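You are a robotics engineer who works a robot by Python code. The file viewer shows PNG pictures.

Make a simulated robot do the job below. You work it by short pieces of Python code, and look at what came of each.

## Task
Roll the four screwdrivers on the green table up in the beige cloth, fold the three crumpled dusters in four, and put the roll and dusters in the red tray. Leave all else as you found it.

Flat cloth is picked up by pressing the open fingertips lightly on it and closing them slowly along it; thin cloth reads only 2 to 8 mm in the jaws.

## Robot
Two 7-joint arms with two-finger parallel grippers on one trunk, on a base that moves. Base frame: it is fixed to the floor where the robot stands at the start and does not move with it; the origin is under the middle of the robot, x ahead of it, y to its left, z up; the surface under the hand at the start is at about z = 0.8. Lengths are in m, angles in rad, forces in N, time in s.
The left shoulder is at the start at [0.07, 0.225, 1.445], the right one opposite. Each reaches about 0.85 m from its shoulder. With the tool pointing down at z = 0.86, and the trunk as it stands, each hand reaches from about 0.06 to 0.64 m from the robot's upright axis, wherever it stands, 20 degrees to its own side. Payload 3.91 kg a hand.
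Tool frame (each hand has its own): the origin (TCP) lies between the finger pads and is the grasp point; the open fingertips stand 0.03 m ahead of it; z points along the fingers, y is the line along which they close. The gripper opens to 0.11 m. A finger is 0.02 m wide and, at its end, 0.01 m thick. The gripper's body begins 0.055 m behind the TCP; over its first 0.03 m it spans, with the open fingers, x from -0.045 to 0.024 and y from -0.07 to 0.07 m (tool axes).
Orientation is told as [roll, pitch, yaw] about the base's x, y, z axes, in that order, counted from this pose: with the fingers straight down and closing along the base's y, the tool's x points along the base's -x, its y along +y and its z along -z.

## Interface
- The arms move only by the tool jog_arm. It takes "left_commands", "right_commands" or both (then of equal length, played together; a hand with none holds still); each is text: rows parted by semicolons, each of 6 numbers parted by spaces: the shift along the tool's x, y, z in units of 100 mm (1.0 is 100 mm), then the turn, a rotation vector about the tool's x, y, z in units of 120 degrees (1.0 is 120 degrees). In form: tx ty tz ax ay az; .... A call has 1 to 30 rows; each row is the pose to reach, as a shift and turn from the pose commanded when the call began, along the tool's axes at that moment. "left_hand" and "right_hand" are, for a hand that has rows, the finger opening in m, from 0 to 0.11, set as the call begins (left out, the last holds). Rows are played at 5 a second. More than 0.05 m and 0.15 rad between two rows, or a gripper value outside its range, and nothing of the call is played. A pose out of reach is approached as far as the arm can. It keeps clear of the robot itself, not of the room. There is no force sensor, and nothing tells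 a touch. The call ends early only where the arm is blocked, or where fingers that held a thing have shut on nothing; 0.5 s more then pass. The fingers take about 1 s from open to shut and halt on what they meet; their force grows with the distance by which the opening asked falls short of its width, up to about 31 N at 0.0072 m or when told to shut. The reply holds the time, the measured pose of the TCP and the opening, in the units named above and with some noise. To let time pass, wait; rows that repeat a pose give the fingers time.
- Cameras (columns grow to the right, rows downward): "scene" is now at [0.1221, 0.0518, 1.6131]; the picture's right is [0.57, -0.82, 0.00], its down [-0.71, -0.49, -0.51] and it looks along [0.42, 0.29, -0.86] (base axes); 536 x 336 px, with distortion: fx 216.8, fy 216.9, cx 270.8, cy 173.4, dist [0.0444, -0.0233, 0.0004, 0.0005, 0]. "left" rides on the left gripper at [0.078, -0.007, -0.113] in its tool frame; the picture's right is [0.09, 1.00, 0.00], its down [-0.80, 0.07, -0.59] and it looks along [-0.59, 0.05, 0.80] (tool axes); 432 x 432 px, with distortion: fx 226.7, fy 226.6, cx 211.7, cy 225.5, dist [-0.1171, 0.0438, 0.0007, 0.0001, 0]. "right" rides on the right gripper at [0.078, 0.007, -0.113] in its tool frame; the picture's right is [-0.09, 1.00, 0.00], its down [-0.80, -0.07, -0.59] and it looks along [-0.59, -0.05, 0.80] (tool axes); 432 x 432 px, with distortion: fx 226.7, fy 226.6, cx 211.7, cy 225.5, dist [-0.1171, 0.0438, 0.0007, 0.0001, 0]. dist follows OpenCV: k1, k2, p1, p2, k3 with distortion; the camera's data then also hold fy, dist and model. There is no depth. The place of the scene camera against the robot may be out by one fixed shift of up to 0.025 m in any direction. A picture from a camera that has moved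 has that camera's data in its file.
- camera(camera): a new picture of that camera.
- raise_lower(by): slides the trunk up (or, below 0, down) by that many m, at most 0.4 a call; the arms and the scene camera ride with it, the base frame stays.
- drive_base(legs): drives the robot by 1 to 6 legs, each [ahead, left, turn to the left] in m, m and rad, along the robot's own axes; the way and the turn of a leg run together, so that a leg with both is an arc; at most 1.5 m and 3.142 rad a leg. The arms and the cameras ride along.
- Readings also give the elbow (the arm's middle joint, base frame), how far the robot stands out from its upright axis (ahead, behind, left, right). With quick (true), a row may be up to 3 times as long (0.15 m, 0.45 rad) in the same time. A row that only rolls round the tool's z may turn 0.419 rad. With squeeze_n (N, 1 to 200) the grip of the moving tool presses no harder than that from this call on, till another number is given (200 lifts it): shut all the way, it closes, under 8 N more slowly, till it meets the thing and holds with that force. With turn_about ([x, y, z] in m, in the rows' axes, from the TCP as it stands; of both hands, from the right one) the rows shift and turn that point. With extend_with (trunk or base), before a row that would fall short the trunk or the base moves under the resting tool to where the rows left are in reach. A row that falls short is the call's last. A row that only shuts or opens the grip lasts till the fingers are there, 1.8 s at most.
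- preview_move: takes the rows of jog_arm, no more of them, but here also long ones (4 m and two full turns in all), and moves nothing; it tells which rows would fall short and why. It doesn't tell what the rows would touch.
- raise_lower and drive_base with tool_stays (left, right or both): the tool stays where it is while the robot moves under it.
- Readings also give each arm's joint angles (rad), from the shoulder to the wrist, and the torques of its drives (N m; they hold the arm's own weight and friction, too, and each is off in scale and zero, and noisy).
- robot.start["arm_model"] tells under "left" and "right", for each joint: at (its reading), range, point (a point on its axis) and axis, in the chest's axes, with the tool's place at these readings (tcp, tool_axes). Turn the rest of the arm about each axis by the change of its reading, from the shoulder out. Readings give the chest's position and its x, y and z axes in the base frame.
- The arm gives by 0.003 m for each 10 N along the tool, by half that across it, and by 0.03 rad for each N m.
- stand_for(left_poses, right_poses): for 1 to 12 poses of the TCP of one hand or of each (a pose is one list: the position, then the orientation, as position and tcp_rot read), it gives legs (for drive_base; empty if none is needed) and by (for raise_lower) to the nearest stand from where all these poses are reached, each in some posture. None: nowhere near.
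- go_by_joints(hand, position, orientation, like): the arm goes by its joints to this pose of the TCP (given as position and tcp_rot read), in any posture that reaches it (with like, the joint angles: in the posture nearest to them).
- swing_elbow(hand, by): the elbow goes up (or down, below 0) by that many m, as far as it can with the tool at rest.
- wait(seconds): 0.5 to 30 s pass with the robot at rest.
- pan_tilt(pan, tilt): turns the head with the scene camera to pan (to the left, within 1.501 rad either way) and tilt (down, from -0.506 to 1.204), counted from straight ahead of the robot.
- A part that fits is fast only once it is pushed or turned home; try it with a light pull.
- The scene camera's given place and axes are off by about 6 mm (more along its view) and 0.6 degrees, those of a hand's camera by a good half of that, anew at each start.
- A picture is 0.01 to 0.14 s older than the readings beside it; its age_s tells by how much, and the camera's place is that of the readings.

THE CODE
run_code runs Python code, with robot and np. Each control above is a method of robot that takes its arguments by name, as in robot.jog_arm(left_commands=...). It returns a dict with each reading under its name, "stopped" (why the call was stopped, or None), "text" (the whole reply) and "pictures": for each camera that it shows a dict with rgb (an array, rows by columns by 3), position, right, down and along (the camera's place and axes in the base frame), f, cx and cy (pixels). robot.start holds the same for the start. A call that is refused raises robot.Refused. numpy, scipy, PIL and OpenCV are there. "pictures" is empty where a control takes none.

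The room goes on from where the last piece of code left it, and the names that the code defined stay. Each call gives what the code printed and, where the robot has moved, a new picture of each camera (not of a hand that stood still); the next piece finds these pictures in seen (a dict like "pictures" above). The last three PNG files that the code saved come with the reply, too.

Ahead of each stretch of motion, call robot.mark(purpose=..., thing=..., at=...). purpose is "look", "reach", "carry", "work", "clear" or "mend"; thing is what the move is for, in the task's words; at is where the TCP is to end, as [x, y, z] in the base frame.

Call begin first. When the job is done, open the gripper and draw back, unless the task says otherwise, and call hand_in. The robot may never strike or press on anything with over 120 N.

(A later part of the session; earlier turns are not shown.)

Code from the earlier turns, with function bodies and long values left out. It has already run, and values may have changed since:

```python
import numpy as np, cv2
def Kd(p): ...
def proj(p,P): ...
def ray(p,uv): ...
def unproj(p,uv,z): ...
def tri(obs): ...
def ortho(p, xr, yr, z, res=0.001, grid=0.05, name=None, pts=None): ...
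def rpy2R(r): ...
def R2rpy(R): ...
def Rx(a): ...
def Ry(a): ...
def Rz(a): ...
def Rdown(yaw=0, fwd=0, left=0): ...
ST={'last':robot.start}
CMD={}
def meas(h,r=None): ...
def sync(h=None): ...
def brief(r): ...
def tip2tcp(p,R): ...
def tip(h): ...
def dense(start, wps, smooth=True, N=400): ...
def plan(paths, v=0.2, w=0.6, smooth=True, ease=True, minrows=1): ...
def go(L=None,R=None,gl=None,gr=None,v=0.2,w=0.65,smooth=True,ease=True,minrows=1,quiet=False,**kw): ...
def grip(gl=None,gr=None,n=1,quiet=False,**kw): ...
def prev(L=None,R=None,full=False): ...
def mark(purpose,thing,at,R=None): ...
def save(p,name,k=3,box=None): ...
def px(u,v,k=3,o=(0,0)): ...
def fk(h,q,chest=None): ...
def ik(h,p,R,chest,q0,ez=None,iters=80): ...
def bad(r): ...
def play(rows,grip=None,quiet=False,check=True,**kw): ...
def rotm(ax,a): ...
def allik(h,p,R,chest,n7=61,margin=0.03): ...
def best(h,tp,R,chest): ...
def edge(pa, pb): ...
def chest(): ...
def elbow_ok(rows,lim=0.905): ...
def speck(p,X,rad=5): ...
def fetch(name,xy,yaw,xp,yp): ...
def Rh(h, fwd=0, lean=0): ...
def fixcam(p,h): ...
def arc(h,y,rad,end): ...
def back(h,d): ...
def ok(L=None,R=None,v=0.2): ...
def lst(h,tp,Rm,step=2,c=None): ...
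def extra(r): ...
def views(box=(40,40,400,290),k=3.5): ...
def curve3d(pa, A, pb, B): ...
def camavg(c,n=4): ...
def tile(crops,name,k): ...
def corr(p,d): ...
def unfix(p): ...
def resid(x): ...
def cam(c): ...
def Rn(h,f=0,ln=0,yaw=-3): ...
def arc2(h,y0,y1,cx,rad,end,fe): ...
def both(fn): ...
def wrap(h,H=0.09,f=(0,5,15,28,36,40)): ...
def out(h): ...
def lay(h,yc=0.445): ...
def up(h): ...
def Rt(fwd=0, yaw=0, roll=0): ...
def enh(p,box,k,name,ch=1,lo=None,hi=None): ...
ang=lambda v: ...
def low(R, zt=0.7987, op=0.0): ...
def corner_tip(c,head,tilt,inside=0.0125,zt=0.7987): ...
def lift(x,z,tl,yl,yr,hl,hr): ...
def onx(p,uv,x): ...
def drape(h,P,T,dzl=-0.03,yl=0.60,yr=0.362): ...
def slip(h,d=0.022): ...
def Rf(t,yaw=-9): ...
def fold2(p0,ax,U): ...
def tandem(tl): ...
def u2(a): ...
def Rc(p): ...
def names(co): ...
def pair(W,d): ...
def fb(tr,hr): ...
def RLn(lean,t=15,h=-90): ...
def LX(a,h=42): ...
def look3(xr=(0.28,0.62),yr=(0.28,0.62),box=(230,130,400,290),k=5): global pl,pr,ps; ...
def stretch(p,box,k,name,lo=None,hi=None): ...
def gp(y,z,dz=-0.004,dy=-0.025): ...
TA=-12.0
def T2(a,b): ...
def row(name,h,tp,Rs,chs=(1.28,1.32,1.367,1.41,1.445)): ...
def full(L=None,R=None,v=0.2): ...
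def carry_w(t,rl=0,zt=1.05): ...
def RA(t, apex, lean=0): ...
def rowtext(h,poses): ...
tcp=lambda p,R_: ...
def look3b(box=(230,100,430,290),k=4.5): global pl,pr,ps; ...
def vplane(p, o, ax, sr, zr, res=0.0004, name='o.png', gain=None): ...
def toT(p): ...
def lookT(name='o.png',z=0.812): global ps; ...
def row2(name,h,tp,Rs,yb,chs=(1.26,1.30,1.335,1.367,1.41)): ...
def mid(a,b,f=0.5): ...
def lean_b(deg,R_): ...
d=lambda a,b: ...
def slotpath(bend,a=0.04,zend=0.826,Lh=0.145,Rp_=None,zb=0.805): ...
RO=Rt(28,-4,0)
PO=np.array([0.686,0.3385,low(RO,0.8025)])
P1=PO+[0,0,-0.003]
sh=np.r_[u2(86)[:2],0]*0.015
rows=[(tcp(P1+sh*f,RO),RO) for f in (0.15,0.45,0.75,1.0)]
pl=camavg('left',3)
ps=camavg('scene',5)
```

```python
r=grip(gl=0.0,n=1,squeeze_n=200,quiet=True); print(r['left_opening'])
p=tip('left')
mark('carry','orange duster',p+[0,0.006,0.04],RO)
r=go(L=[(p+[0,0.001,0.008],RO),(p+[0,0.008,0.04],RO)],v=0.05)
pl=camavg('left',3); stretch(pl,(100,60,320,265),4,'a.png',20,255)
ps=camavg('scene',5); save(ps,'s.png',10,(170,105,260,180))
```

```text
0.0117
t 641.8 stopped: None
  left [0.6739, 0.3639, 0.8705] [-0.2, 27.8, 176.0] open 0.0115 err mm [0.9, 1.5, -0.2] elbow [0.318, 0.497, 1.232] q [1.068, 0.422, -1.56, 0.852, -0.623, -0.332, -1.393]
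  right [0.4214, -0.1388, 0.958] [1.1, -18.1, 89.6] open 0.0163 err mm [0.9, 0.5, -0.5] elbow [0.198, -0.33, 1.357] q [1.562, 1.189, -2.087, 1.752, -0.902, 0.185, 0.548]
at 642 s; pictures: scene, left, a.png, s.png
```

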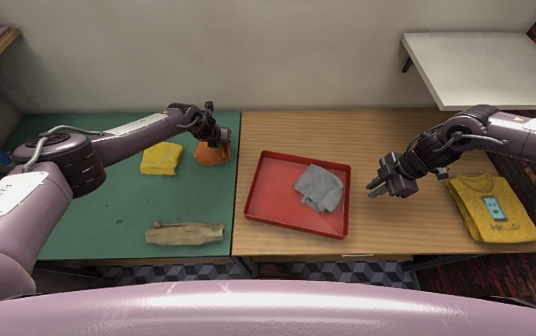

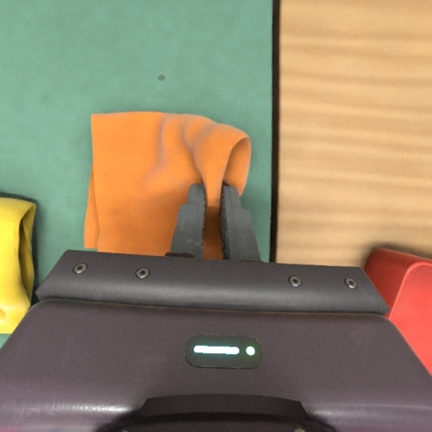

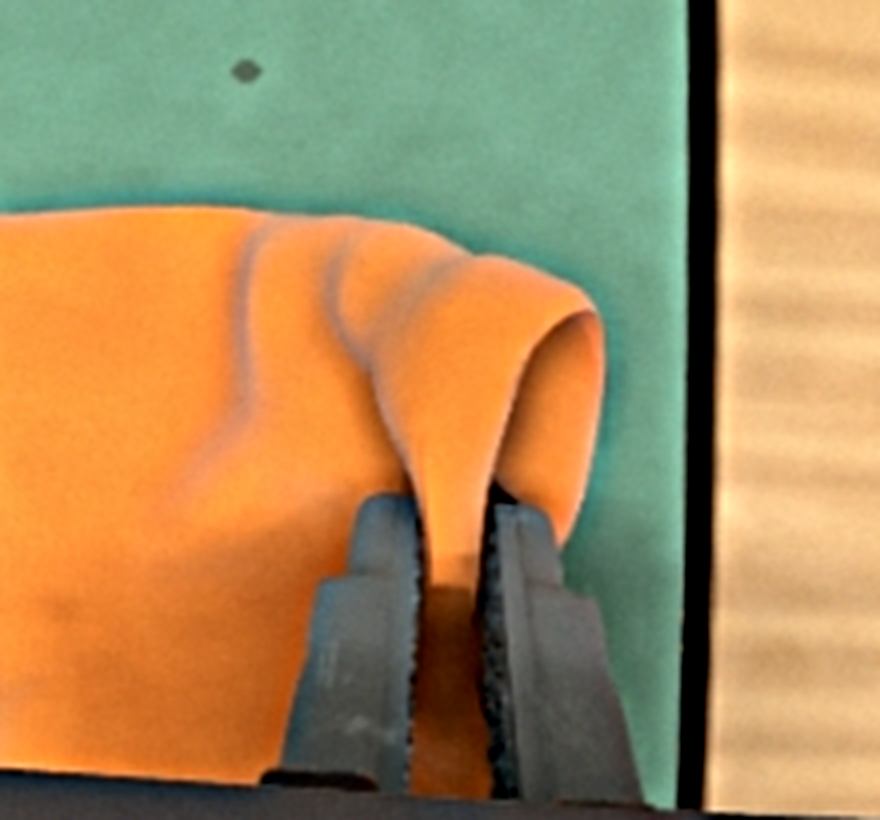

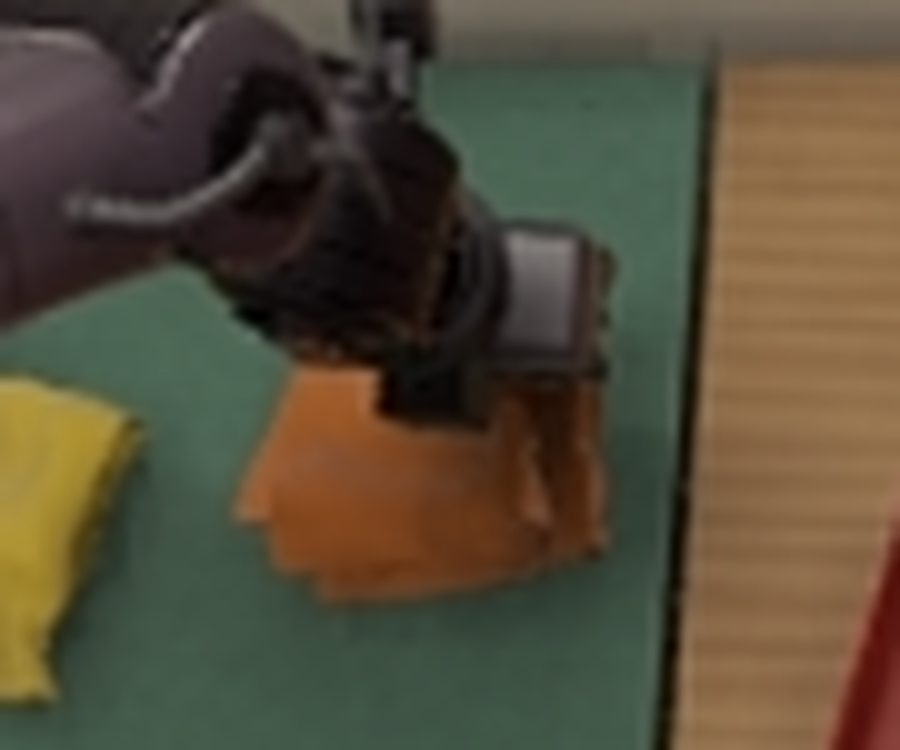

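```python
yb=chest()[1]
chs=(1.22,1.26,1.30,1.335,1.367)
row2('orange apex L','left',[0.735,0.327,0.805],[('%d/%d'%(t,h),Rt(t,h,0)) for h in (42,25) for t in (30,40,50)],yb,chs)
row2('orange tent L','left',[0.735,0.327,0.805],[('%d/%d'%(t,h),Rt(t,h,0)) for h in (-48,) for t in (30,40)],yb,chs)
row2('orange apex R','right',[0.735,0.327,0.805],[('%d/%d'%(t,h),Rt(t,h,180)) for h in (42,) for t in (40,50)],yb,chs)
row2('yellow apex L','left',[0.675,0.54,0.805],[('%d/%d'%(t,h),Rt(t,h,0)) for h in (45,) for t in (20,30,40)],yb,chs)
row2('slot apex L','left',np.r_[T2(0.09,0.045),0.82],[('%d/%d'%(t,h),Rt(t,h,0)) for h in (33,) for t in (10,25,40)],yb,chs)
row2('slot high L','left',np.r_[T2(-0.05,0.16),1.05],[('%d/%d'%(t,h),Rt(t,h,0)) for h in (33,) for t in (10,25,40)],yb,chs)
```

```text
orange apex L  yb0.17 30/42    m0.44 z1.07 m0.36 z1.11    --       --       --   
orange apex L  yb0.17 40/42    m0.49 z1.06 m0.42 z1.10    --       --       --   
orange apex L  yb0.17 50/42    m0.52 z1.06 m0.42 z1.09    --       --       --   
orange apex L  yb0.17 30/25    m0.58 z1.08 m0.54 z1.11 m0.43 z1.13    --       --   
orange apex L  yb0.17 40/25    m0.68 z1.06 m0.62 z1.10 m0.54 z1.13 m0.31 z1.15    --   
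orange apex L  yb0.17 50/25    m0.72 z1.08 m0.66 z1.08 m0.57 z1.11 m0.37 z1.14    --   
orange tent L  yb0.17 30/-48   m0.54 z1.16 m0.39 z1.09    --       --       --   
orange tent L  yb0.17 40/-48   m0.70 z1.14 m0.56 z1.17 m0.31 z1.17    --       --   
orange apex R  yb0.17 40/42       --       --       --       --       --   
orange apex R  yb0.17 50/42       --       --       --       --       --   
yellow apex L  yb0.17 20/45    m0.70 z1.03 m0.77 z1.06 m0.69 z1.09 m0.55 z1.13    --   
yellow apex L  yb0.17 30/45    m0.79 z1.03 m0.88 z1.07 m0.82 z1.10 m0.70 z1.11 m0.50 z1.16
yellow apex L  yb0.17 40/45    m0.85 z1.04 m0.95 z1.08 m0.93 z1.10 m0.78 z1.12 m0.59 z1.16
slot apex L    yb0.17 10/33    m0.10 z1.01 m0.11 z1.06 m0.11 z1.11 m0.08 z1.14    --   
slot apex L    yb0.17 25/33    m0.20 z1.01 m0.20 z1.04 m0.18 z1.09 m0.13 z1.13 m0.05 z1.18
slot apex L    yb0.17 40/33    m0.25 z1.02 m0.22 z1.06 m0.18 z1.10 m0.10 z1.14    --   
slot high L    yb0.17 10/33    m0.37 z1.45 m0.39 z1.46 m0.39 z1.47 m0.38 z1.48 m0.37 z1.49
slot high L    yb0.17 25/33    m0.36 z1.46 m0.25 z1.46 m0.23 z1.52 m0.23 z1.53 m0.21 z1.53
slot high L    yb0.17 40/33    m0.14 z1.44 m0.15 z1.49 m0.17 z1.50 m0.19 z1.49 m0.17 z1.49
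at 642 s; pictures: none, as the robot has not moved
```

```python
pd=P1+sh*0.8+[0,0,0.007]
mark('mend','orange duster',pd,RO)
r=go(L=[(pd,RO)],v=0.08,quiet=True)
rows=[(tcp(pd-sh*f,RO),RO) for f in (0.3,0.7,1.0)]
r=play({'left':rows},{'left':0.04})
pl=camavg('left',3); stretch(pl,(20,60,320,265),4,'a.png',20,255)
ps=camavg('scene',5); save(ps,'s.png',10,(170,105,260,180))
```

```text
t 644.6 stopped: None
  left [0.6721, 0.3381, 0.8378] [-0.3, 27.8, 176.0] open 0.0405 err mm [0.4, 1.6, 0.1] elbow [0.32, 0.461, 1.215] q [1.023, 0.298, -1.58, 0.696, -0.56, -0.309, -1.417]
  right [0.4215, -0.139, 0.9578] [1.2, -18.1, 89.6] open 0.0163 err mm [1.0, 0.3, -0.7] elbow [0.198, -0.33, 1.357] q [1.562, 1.189, -2.087, 1.752, -0.902, 0.185, 0.548]
at 645 s; pictures: scene, left, a.png, s.png
```

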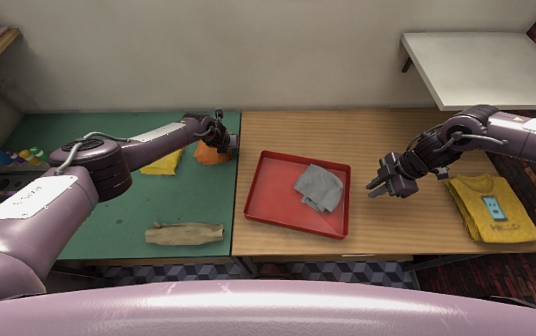

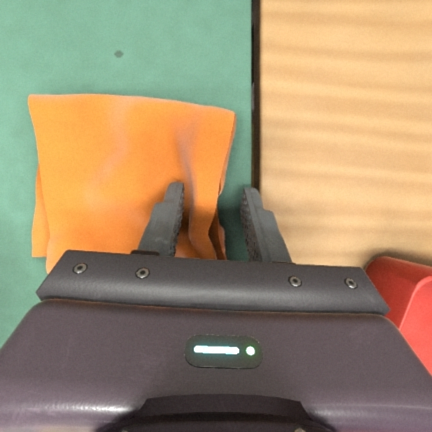

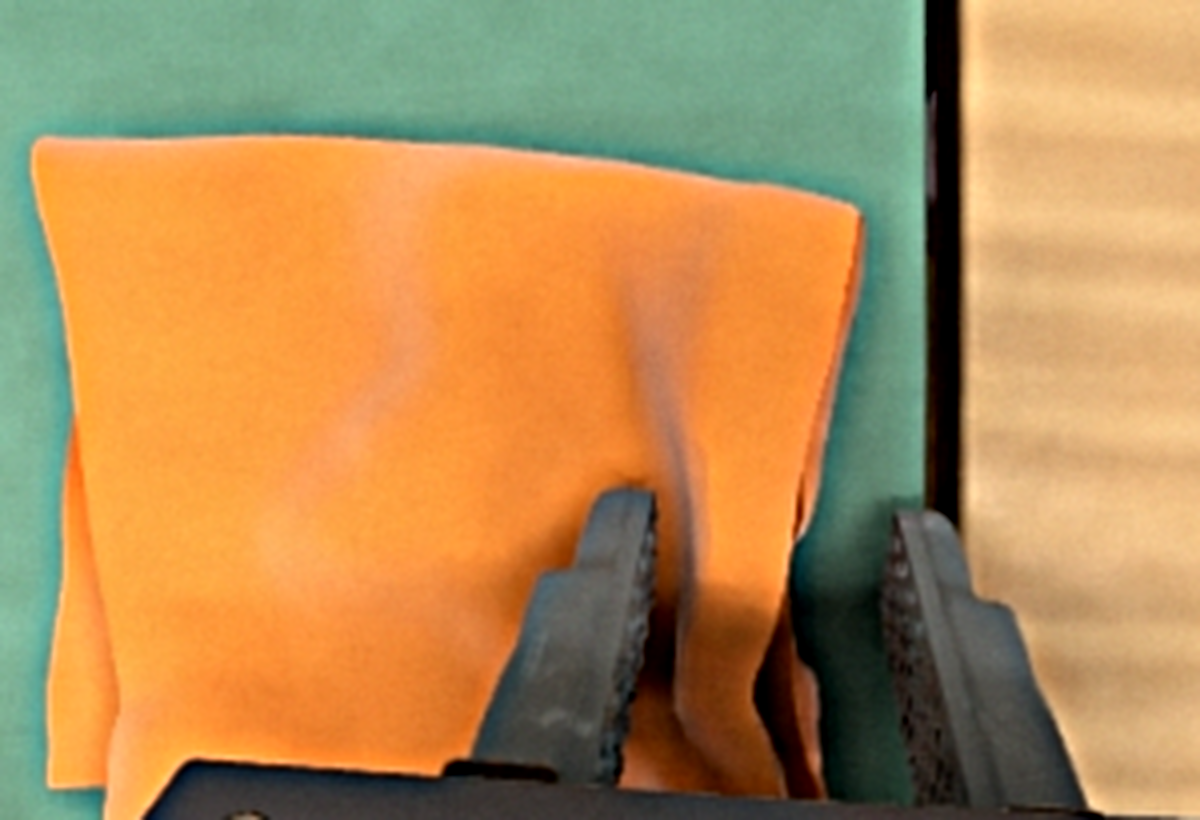

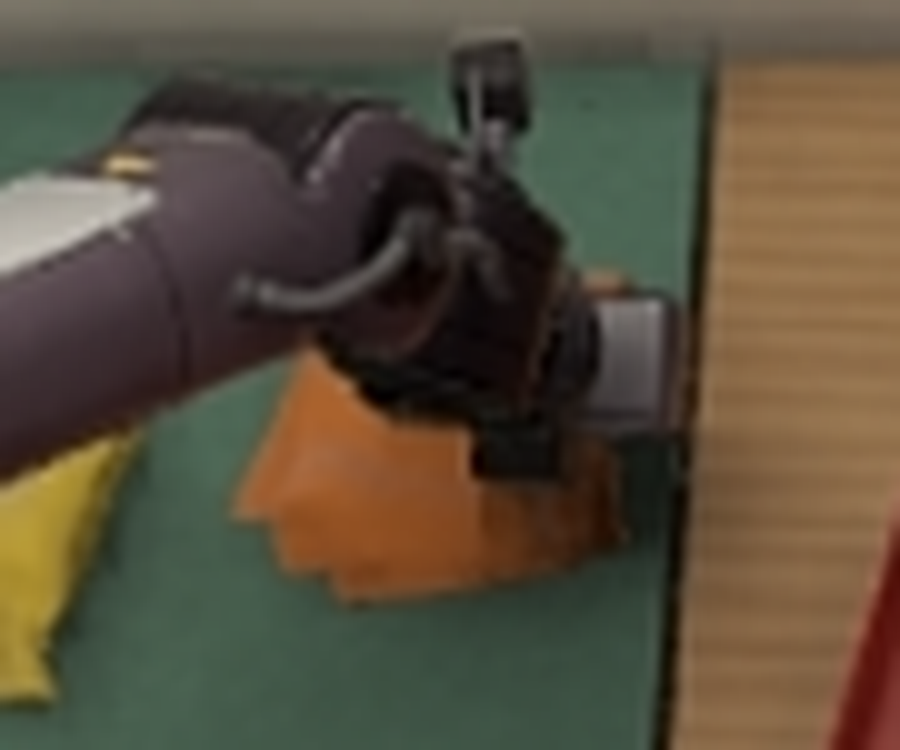

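```python
for yb in (0.08,0.02):
    row2('orange apex L','left',[0.735,0.33,0.805],[('%d/%d'%(t,h),Rt(t,h,0)) for h in (42,) for t in (25,32,40)],yb,chs)
    row2('yellow apex L','left',[0.675,0.54,0.805],[('%d/%d'%(t,h),Rt(t,h,0)) for h in (45,) for t in (22,32)],yb,chs)
    row2('slot apex L','left',np.r_[T2(0.09,0.045),0.82],[('%d/%d'%(t,h),Rt(t,h,0)) for h in (33,) for t in (22,32)],yb,chs)
    row2('slot high L','left',np.r_[T2(-0.05,0.16),1.05],[('%d/%d'%(t,h),Rt(t,h,0)) for h in (33,) for t in (22,32)],yb,chs)
    row2('lift L','left',[0.66,0.33,1.06],[('%d/%d'%(t,h),Rt(t,h,0)) for h in (42,) for t in (32,)],yb,chs)
```

```text
orange apex L  yb0.08 25/42    m0.58 z1.07 m0.49 z1.09    --       --       --   
orange apex L  yb0.08 32/42    m0.64 z1.07 m0.58 z1.09 m0.35 z1.13    --       --   
orange apex L  yb0.08 40/42    m0.70 z1.07 m0.65 z1.10 m0.46 z1.11    --       --   
yellow apex L  yb0.08 22/45    m0.78 z1.04 m0.73 z1.06 m0.57 z1.10 m0.22 z1.17    --   
yellow apex L  yb0.08 32/45    m0.89 z1.02 m0.88 z1.06 m0.76 z1.08 m0.55 z1.13 m0.18 z1.18
slot apex L    yb0.08 22/33    m0.33 z0.98 m0.39 z1.01 m0.40 z1.07 m0.40 z1.10 m0.38 z1.14
slot apex L    yb0.08 32/33    m0.37 z0.99 m0.47 z1.03 m0.46 z1.07 m0.44 z1.10 m0.40 z1.14
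slot high L    yb0.08 22/33    m0.21 z1.47 m0.29 z1.47 m0.27 z1.47 m0.28 z1.48 m0.30 z1.49
slot high L    yb0.08 32/33    m0.24 z1.48 m0.25 z1.47 m0.10 z1.45 m0.10 z1.54 m0.11 z1.13
lift L         yb0.08 32/42    m0.10 z1.39 m0.17 z1.41 m0.22 z1.42 m0.29 z1.13 m0.35 z1.14
orange apex L  yb0.02 25/42    m0.63 z1.05 m0.51 z1.08    --       --       --   
orange apex L  yb0.02 32/42    m0.72 z1.05 m0.63 z1.08 m0.41 z1.12    --       --   
orange apex L  yb0.02 40/42    m0.81 z1.06 m0.72 z1.08 m0.51 z1.11    --       --   
yellow apex L  yb0.02 22/45    m0.65 z1.05 m0.48 z1.09    --       --       --   
yellow apex L  yb0.02 32/45    m0.86 z1.03 m0.76 z1.06 m0.59 z1.10 m0.19 z1.16    --   
slot apex L    yb0.02 22/33    m0.33 z1.24 m0.47 z1.01 m0.54 z1.07 m0.56 z1.11 m0.54 z1.15
slot apex L    yb0.02 32/33    m0.37 z0.98 m0.51 z1.03 m0.61 z1.08 m0.61 z1.10 m0.57 z1.14
slot high L    yb0.02 22/33    m0.12 z1.46 m0.21 z1.46 m0.26 z1.46 m0.25 z1.47 m0.23 z1.49
slot high L    yb0.02 32/33    m0.15 z1.47 m0.22 z1.45 m0.09 z1.44 m0.11 z1.08 m0.21 z1.10
lift L         yb0.02 32/42    m0.14 z1.38 m0.20 z1.39 m0.27 z1.09 m0.33 z1.12 m0.41 z1.14
at 645 s; pictures: none, as the robot has not moved
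```

```python
W=[(tip('left')+[-0.004,0,0.04],RO),(np.array([0.68,0.40,0.955]),Rt(36,20,0))]
print(full(W,None))
mark('reach','orange duster',W[-1][0],W[-1][1])
r=go(L=W,v=0.18)
r=robot.drive_base(legs=[[0,-0.11,0]]); ST['last']=r; print(r['stopped'])
r=robot.raise_lower(by=-0.08); ST['last']=r; sync(); brief(r); print(r['robot x, y, heading'],chest())
pl=camavg('left',3); save(pl,'a.png',3,(0,0,432,270)); ps=camavg('scene',4); save(ps,'s.png',2.5)
```

```text
OK
t 646.8 stopped: None
  left [0.6635, 0.3953, 0.9793] [0.2, 36.0, -159.9] open 0.0405 err mm [0.1, 1.3, 0.0] elbow [0.301, 0.551, 1.257] q [1.107, 0.621, -1.381, 1.274, -0.845, -0.785, -0.927]
  right [0.4214, -0.1386, 0.9579] [1.2, -18.1, 89.6] open 0.0163 err mm [0.9, 0.7, -0.6] elbow [0.198, -0.33, 1.357] q [1.562, 1.189, -2.087, 1.752, -0.902, 0.185, 0.548]
None
t 650.2 stopped: None
  left [0.6633, 0.2863, 0.9001] [-0.1, 36.0, -160.1] open 0.0405 err mm [0.0, 0.0, 0.0] elbow [0.302, 0.441, 1.177] q [1.112, 0.618, -1.384, 1.274, -0.852, -0.787, -0.922]
  right [0.4209, -0.2473, 0.8787] [1.1, -18.1, 89.6] open 0.0163 err mm [0.0, 0.0, 0.0] elbow [0.197, -0.438, 1.277] q [1.567, 1.19, -2.089, 1.754, -0.906, 0.185, 0.548]
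[0.002, 0.0586, -0.002] [0.0054 0.0579 1.2871]
at 650 s; pictures: scene, right, left, a.png, s.png
```

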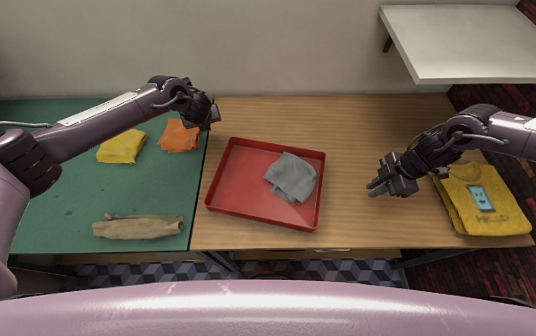

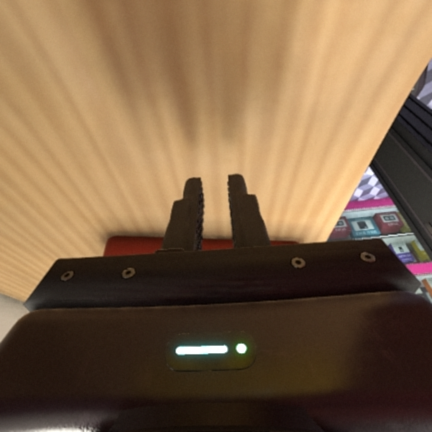

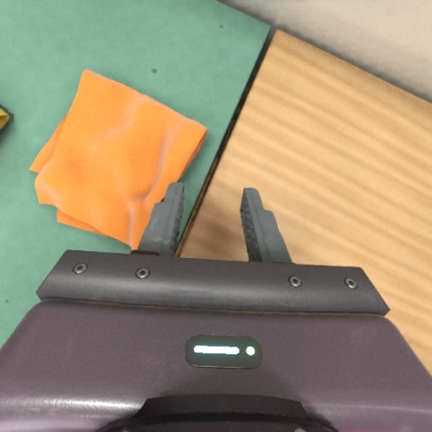

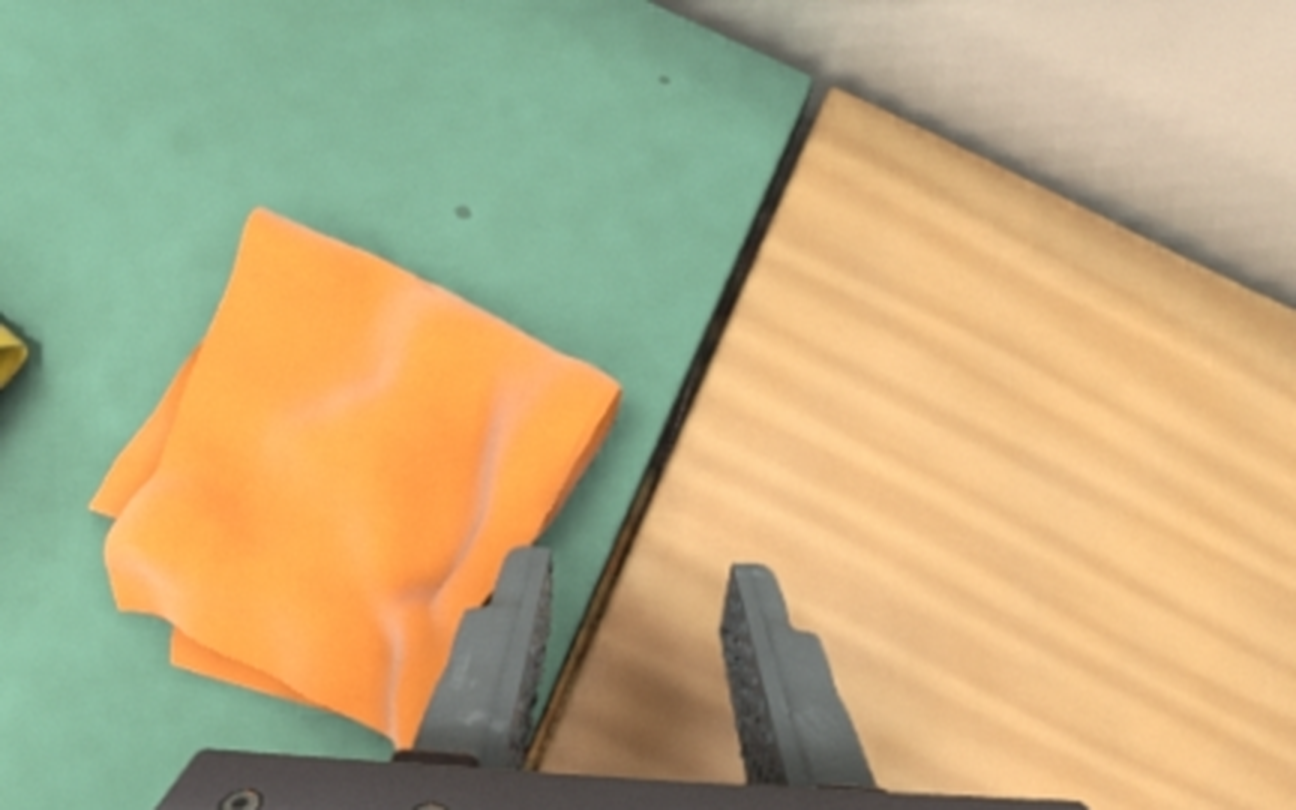

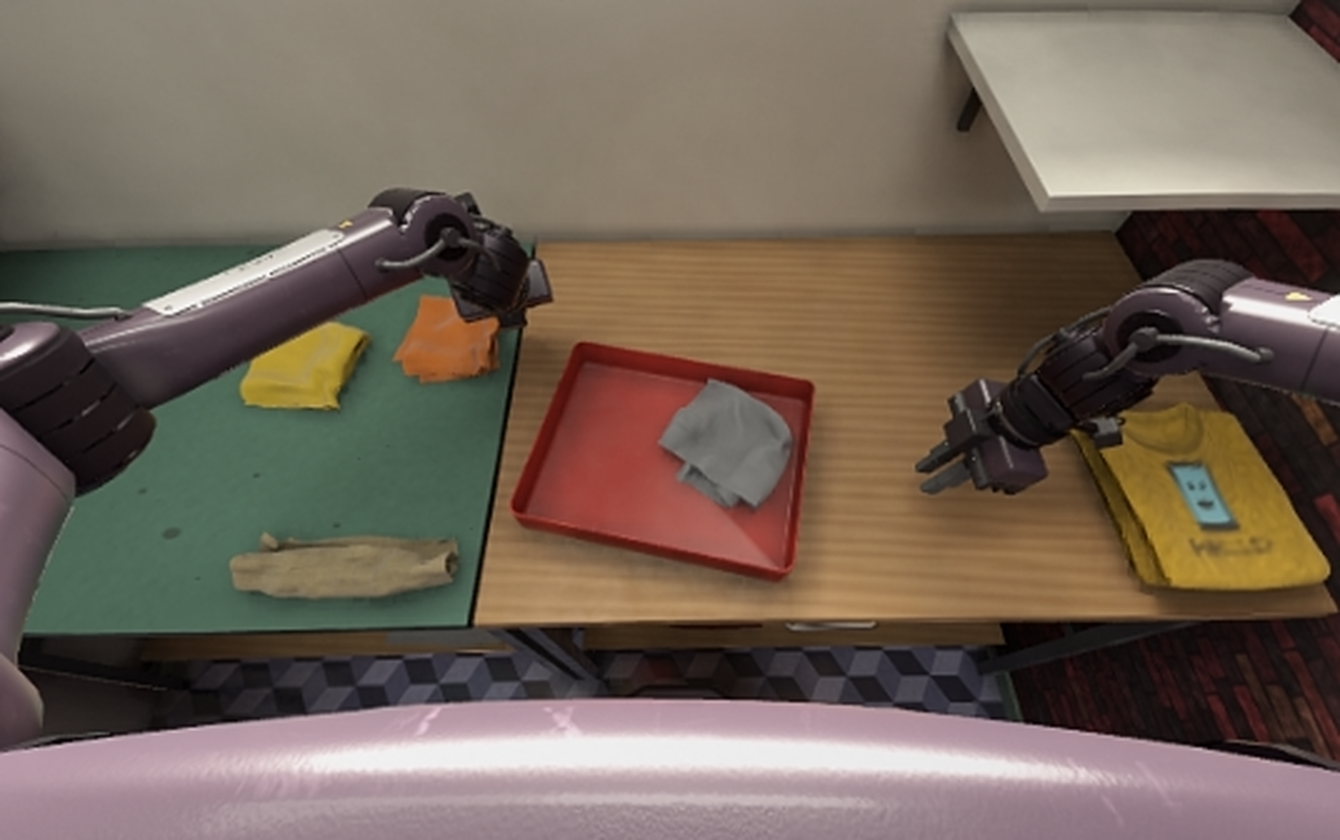

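```python
for nm,a in [('apex',(622,388)),('FL',(258,208)),('c1',(90,510)),('c4',(118,608)),('c2',(171,663)),('NR',(400,750)),('lobe',(545,535))]:
    print(nm,[np.round(unproj(pl,px(*a),z)[0][:2],3) for z in (0.803,0.815,0.83)])
def apex_paths(A,adir,t,endT,zend=0.822,adir2=-57,lean=25,Lh=0.205,zb=0.805,pre=0.03):
    inn_=u2(adir+180)[:2]; P_=np.r_[A+0.014*inn_,low(RA(t,adir),0.8)]
    d_=u2(adir2)[:2]; e=np.r_[T2(*endT),zend]; S=Lh+pre; s0=e[:2]-S*d_
    up=[(P_+np.r_[0.008*inn_,0.05],RA(t,adir,3)),(P_+np.r_[0.05*inn_,0.15],RA(t,adir,lean*0.6)),(np.r_[P_[:2]+0.05*inn_+[-0.04,-0.04],1.06],RA(t,adir,lean))]
    over=[(np.r_[s0+[0.04,0.04],1.085],RA(t,(adir+adir2)/2,lean)),(np.r_[s0,1.075],RA(t,adir2,lean))]
    down=[(np.r_[s0+f*S*d_,zb+z*Lh],RA(t,adir2,lean*l)) for f,z,l in [(0.13,1.06,0.9),(0.355,0.89,0.7),(0.60,0.62,0.45),(0.825,0.33,0.2)]]+[(e,RA(t,adir2,0))]
    return P_,up,over,down
A=unproj(pl,px(622,388),0.812)[0][:2]
for t in (30,35,40):
  for ln in (15,30):
    P_,up,over,down=apex_paths(A,-48,t,(0.088,0.040),lean=ln)
    print(t,ln,full([(P_+[0,0,0.03],RA(t,-48)),(P_,RA(t,-48))]+up+over+down,None))
print(toT(over[-1][0]))
```

```text
apex [array([0.753, 0.327]), array([0.748, 0.325]), array([0.742, 0.323])]
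FL [array([0.761, 0.473]), array([0.755, 0.464]), array([0.749, 0.453])]
c1 [array([0.638, 0.482]), array([0.639, 0.472]), array([0.64, 0.46])]
c4 [array([0.61 , 0.458]), array([0.613, 0.45 ]), array([0.616, 0.439])]
c2 [array([0.6  , 0.432]), array([0.603, 0.425]), array([0.607, 0.416])]
NR [array([0.606, 0.346]), array([0.609, 0.343]), array([0.612, 0.34 ])]
lobe [array([0.694, 0.33 ]), array([0.692, 0.328]), array([0.69 , 0.326])]
30 15 OK
30 30 left hand would fall short: row 18 (row 18: joint 4 at its end (1 is at the shoulder); short by 0.008 m and 0.017 rad; another posture of the arm reaches the last pose; with extend_with the robot looks for a place from which the rows are in reach) left [0.442 0.282 1.078]
35 15 OK
35 30 left hand would fall short: row 18 (row 18: joint 4, 5 at its end (1 is at the shoulder); short by 0.02 m and 0.017 rad; another posture of the arm reaches the last pose; with extend_with the robot looks for a place from which the rows are in reach) left [0.441 0.281 1.078]
40 15 OK
40 30 left hand would fall short: row 18 (row 18: joint 4, 5 at its end (1 is at the shoulder); short by 0.029 m and 0.035 rad; another posture of the arm reaches the last pose; with extend_with the robot looks for a place from which the rows are in reach) left [0.442 0.282 1.078]
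[-0.078  0.206]
at 650 s; pictures: scene
```

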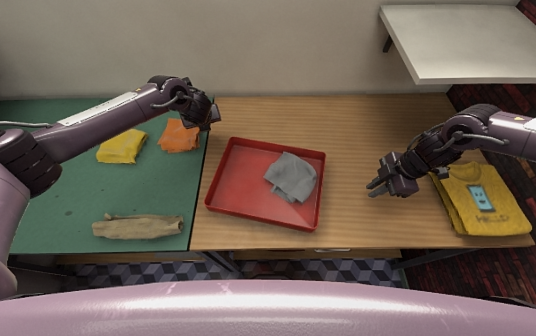

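```python
def flip_paths(A,adir,t,endT,angT,zend=0.823,l1=15,l2=-5,Lh=0.19,zb=0.805,pre=0.025,zc=1.06):
    inn_=u2(adir+180)[:2]; P_=np.r_[A+0.014*inn_,low(RA(t,adir),0.8)]
    ad2=angT+TA; d_=u2(ad2)[:2]; e=np.r_[T2(*endT),zend]; S=Lh+pre; s0=e[:2]-S*d_; o2=ad2-180
    up=[(P_+np.r_[0.008*inn_,0.05],RA(t,adir,3)),(P_+np.r_[0.05*inn_,0.15],RA(t,adir,l1*0.6)),(np.r_[P_[:2]+0.05*inn_+[-0.03,-0.02],1.04],RA(t,adir,l1))]
    over=[(np.array([0.56,0.26,zc+0.01]),RA(t,adir+(o2-adir)*0.45,l1*0.3)),(np.r_[s0+0.05*d_+[0.0,0.02],zc],RA(t,adir+(o2-adir)*0.92,l2)),(np.r_[s0+0.005*d_,zb+Lh+0.02],RA(t,o2,l2))]
    down=[(np.r_[s0+f*S*d_,zb+z*Lh],RA(t,o2,l2*l)) for f,z,l in [(0.12,1.0,0.9),(0.355,0.87,0.7),(0.60,0.62,0.45),(0.825,0.33,0.2)]]+[(e,RA(t,o2,0))]
    return P_,up,over,down
A=np.array([0.749,0.3255])
for t in (27,32):
  for l2 in (0,-12,-25):
    P_,up,over,down=flip_paths(A,-47,t,(0.093,0.112),20,l2=l2)
    print(t,l2,full([(P_+[0,0,0.03],RA(t,-47)),(P_,RA(t,-47))]+up+over+down,None))
print([toT(o[0]) for o in over])
```

```text
27 0 OK
27 -12 OK
27 -25 OK
32 0 OK
32 -12 OK
32 -25 OK
[array([0.043, 0.217]), array([-0.066,  0.075]), array([-0.104,  0.04 ])]
at 650 s; pictures: scene
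```

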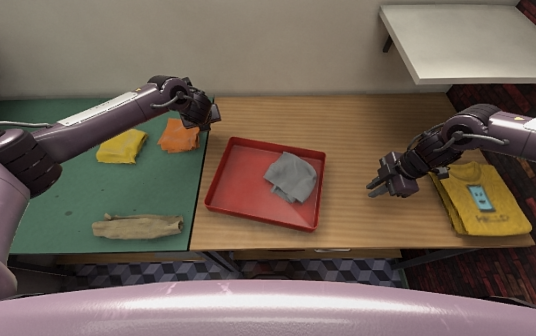

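```python
tO=28
P_,up,over,down=flip_paths(A,-47,tO,(0.093,0.112),20,l2=-10)
Rq=RA(tO,-47,-4)
mark('reach','orange duster',P_,Rq)
r=go(L=[(P_+[-0.012,-0.01,0.05],mid(CMD['left'][1],Rq,0.8)),(P_+[0,0,0.028],Rq)],gl=0.04,v=0.12)
pl=camavg('left',3); save(pl,'a.png',3,(0,0,432,270))
print(proj(pl,np.array([np.r_[A,0.812]]))*3)
```

```text
t 652.0 stopped: None
  left [0.7328, 0.3241, 0.8566] [-4.7, 27.7, -139.3] open 0.0405 err mm [2.4, -0.7, -2.5] elbow [0.35, 0.28, 1.177] q [1.15, 0.037, -0.792, 0.12, -0.415, -0.915, -1.634]
  right [0.4212, -0.2474, 0.878] [1.1, -18.1, 89.7] open 0.0163 err mm [0.3, -0.1, -0.7] elbow [0.197, -0.438, 1.277] q [1.566, 1.19, -2.091, 1.754, -0.904, 0.185, 0.548]
[[685.32704781 598.45535237]]
at 652 s; pictures: scene, left, a.png
```

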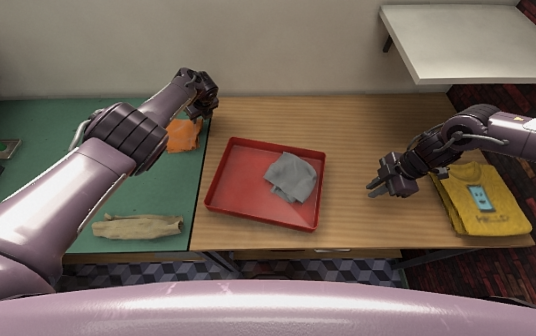

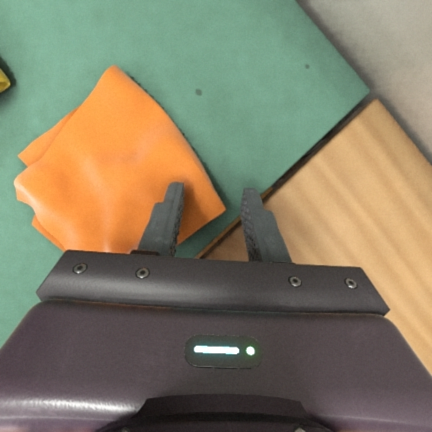

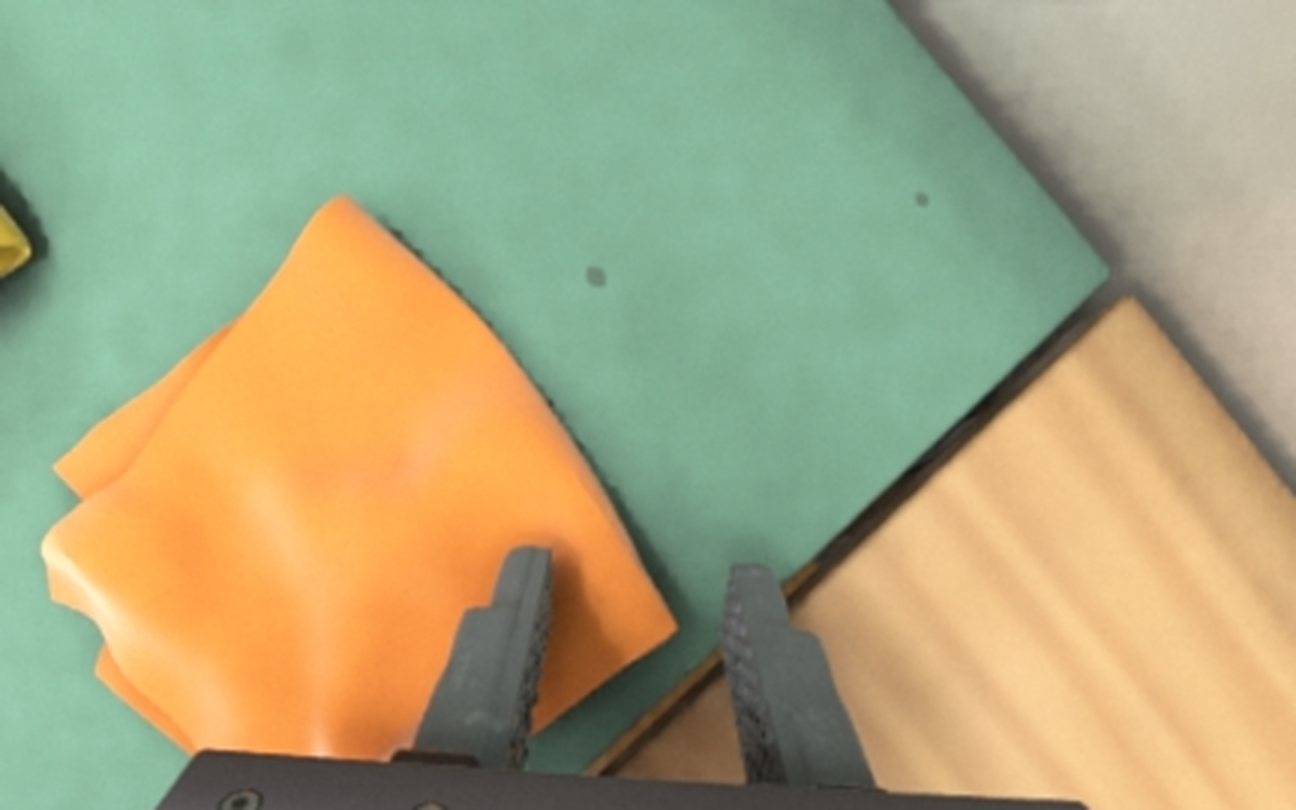

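```python
for z in (0.803,0.815,0.822,0.83): print(z,np.round(unproj(pl,px(678,629),z)[0],4))
print(chest(), meas('left')[0]+0.03*meas('left')[1][:,2], tip('left'))
inn=u2(133)[:2]
A=np.array([0.7445,0.323])
for t in (28,33,38):
    Rq=RA(t,-47,-4); P_=np.r_[A+0.0145*inn+0.004*u2(43)[:2],low(Rq,0.7995)]
    print(t,np.round(P_,4),best('left',P_,Rq,chest()),full([(P_,Rq)],None))
```

```text
0.803 [0.7418 0.3205 0.803 ]
0.815 [0.7422 0.3214 0.815 ]
0.822 [0.7424 0.322  0.822 ]
0.83 [0.7426 0.3226 0.83  ]
[0.0061 0.0574 1.2872] [0.74172267 0.33502035 0.8301211 ] [0.73945202 0.33573895 0.83269472]
28 [0.7375 0.3363 0.8042]    --    left hand would fall short: row 1 (row 1: the arm is stretched; short by 0.011 m and 0.0 rad; the last pose is in reach with the trunk moved by -0.05 m; with extend_with the robot looks for a place from which the rows are in reach) left [0.738 0.336 0.804]
33 [0.7375 0.3363 0.8049] m0.26 z1.13 OK
38 [0.7375 0.3363 0.8056] m0.38 z1.12 OK
at 652 s; pictures: scene
```

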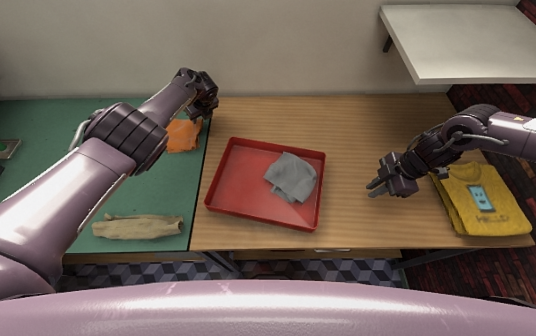

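```python
A=np.array([0.743,0.3225]); tO=35
Rq=RA(tO,-47,-4); P_=np.r_[A+0.013*inn+0.004*u2(43)[:2],low(Rq,0.8005)]
mark('reach','orange duster',P_,Rq)
r=go(L=[(P_,Rq)],v=0.06)
pl=camavg('left',2); save(pl,'a.png',3,(0,0,432,270))
```

```text
t 653.1 stopped: None
  left [0.7285, 0.3209, 0.8316] [-5.2, 35.1, -140.0] open 0.0405 err mm [2.9, -0.8, 0.9] elbow [0.334, 0.288, 1.144] q [1.03, 0.068, -0.913, 0.269, -0.269, -0.918, -1.602]
  right [0.4202, -0.248, 0.878] [1.1, -18.2, 89.7] open 0.0163 err mm [-0.7, -0.7, -0.7] elbow [0.198, -0.438, 1.278] q [1.562, 1.187, -2.091, 1.751, -0.901, 0.185, 0.548]
at 653 s; pictures: scene, left, a.png
```

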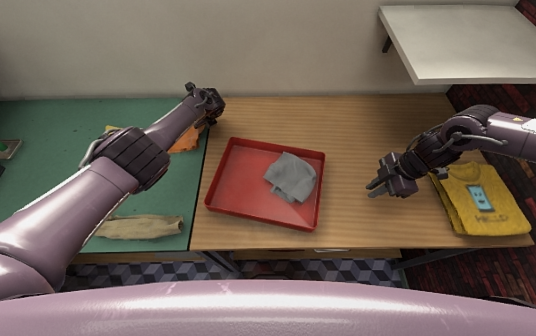

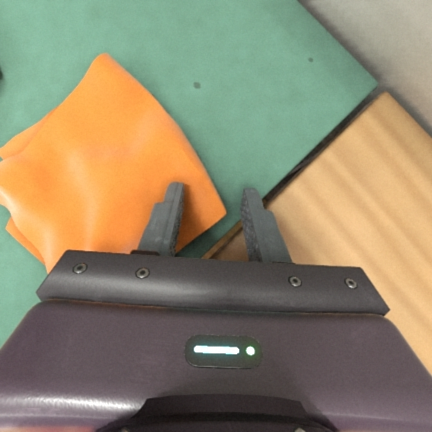

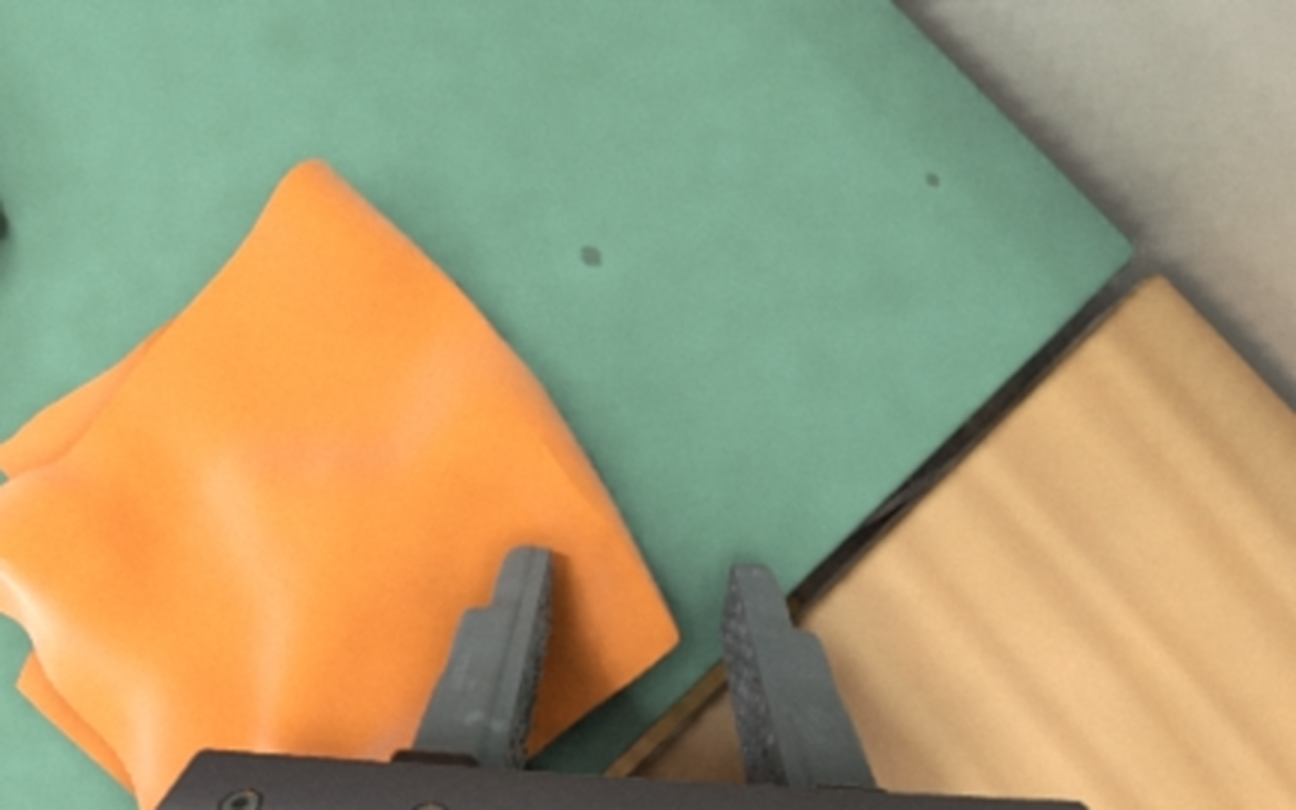

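```python
sh=np.r_[inn,0]*0.014
rows=[(tcp(P_+sh*f,Rq),Rq) for f in (0.2,0.55,0.9,1.0)]
r=play({'left':rows},{'left':0.0},squeeze_n=24)
pl=camavg('left',2); save(pl,'a.png',3,(0,0,432,270))
```

```text
t 654.4 stopped: None
  left [0.7184, 0.3309, 0.8326] [-4.7, 35.4, -139.7] open 0.0094 err mm [2.3, -1.1, 1.9] elbow [0.32, 0.325, 1.127] q [0.958, 0.19, -0.929, 0.504, -0.347, -0.993, -1.508]
  right [0.4209, -0.2476, 0.878] [1.1, -18.1, 89.7] open 0.0163 err mm [0.0, -0.3, -0.7] elbow [0.198, -0.438, 1.278] q [1.562, 1.187, -2.091, 1.749, -0.901, 0.185, 0.548]
at 654 s; pictures: scene, left, a.png
```

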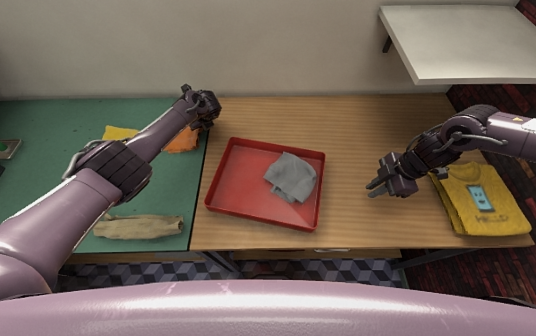

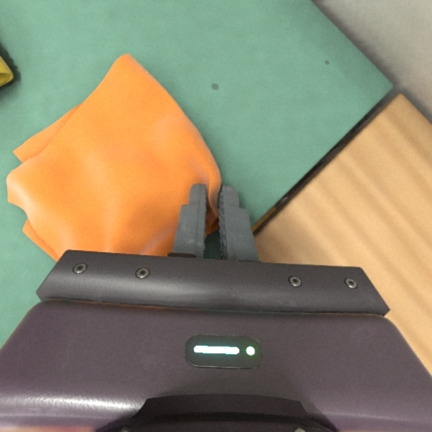

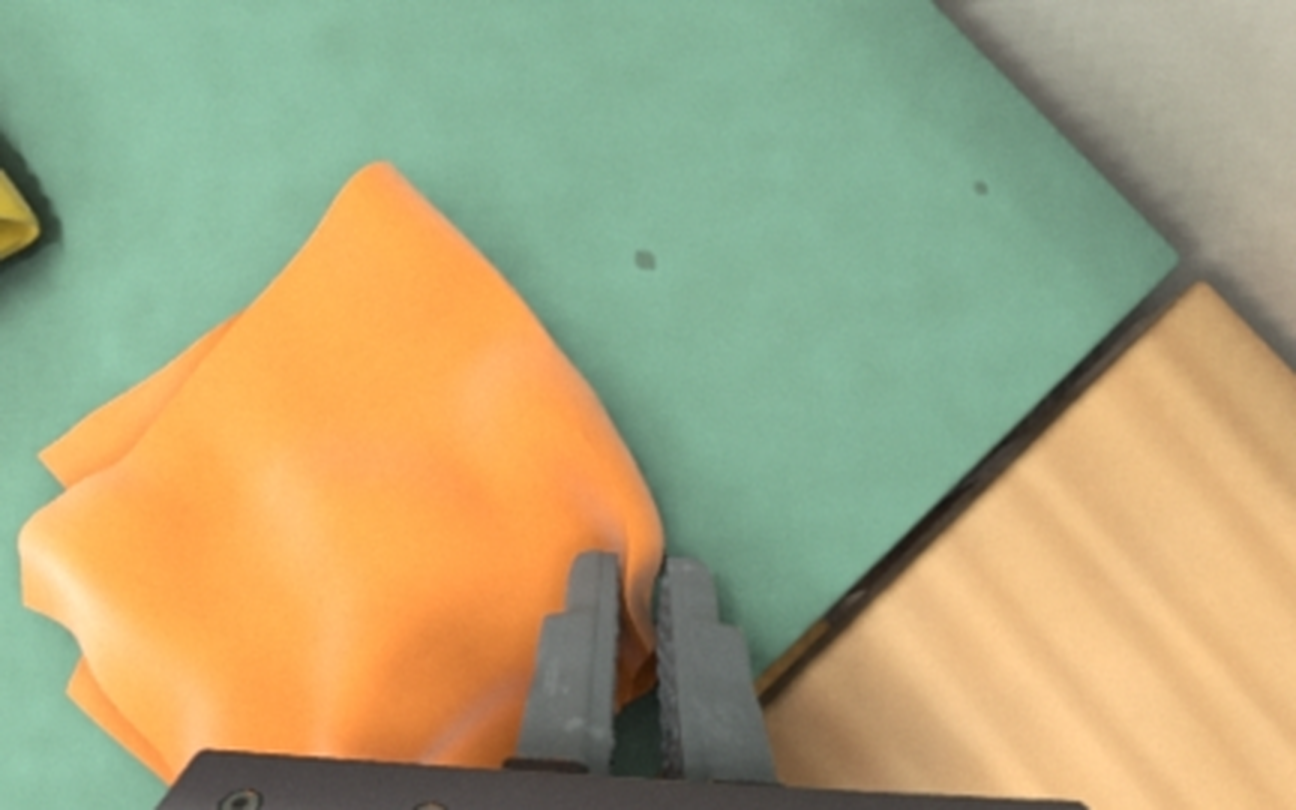

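```python
r=grip(gl=0.0,n=1,squeeze_n=24,quiet=True); print(r['left_opening'])
p=tip('left')
up=[(p+np.r_[0.008*inn,0.05],RA(tO,-47,0)),(p+np.r_[0.04*inn,0.15],RA(tO,-47,8)),(np.r_[p[:2]+0.04*inn+[-0.03,-0.02],1.04],RA(tO-2,-47,15))]
_,_,over,down=flip_paths(A,-47,31,(0.093,0.112),20,l2=-10)
print(full(up+over+down,None))
mark('carry','orange duster',up[-1][0],up[-1][1])
r=go(L=up,v=0.15)
pl=camavg('left',2); save(pl,'a.png',2); ps=camavg('scene',5); save(ps,'s.png',5,(110,30,300,200))
```

```text
0.0076
OK
t 657.7 stopped: None
  left [0.6535, 0.3471, 1.063] [17.5, 31.8, -127.6] open 0.003 err mm [-0.3, -0.7, -1.3] elbow [0.267, 0.356, 1.073] q [0.672, 0.241, 0.035, 1.489, -1.248, -1.548, -1.183]
  right [0.4212, -0.2474, 0.8778] [1.2, -18.1, 89.6] open 0.0163 err mm [0.3, -0.1, -0.9] elbow [0.198, -0.438, 1.278] q [1.562, 1.187, -2.091, 1.749, -0.901, 0.187, 0.548]
at 658 s; pictures: scene, left, a.png, s.png
```

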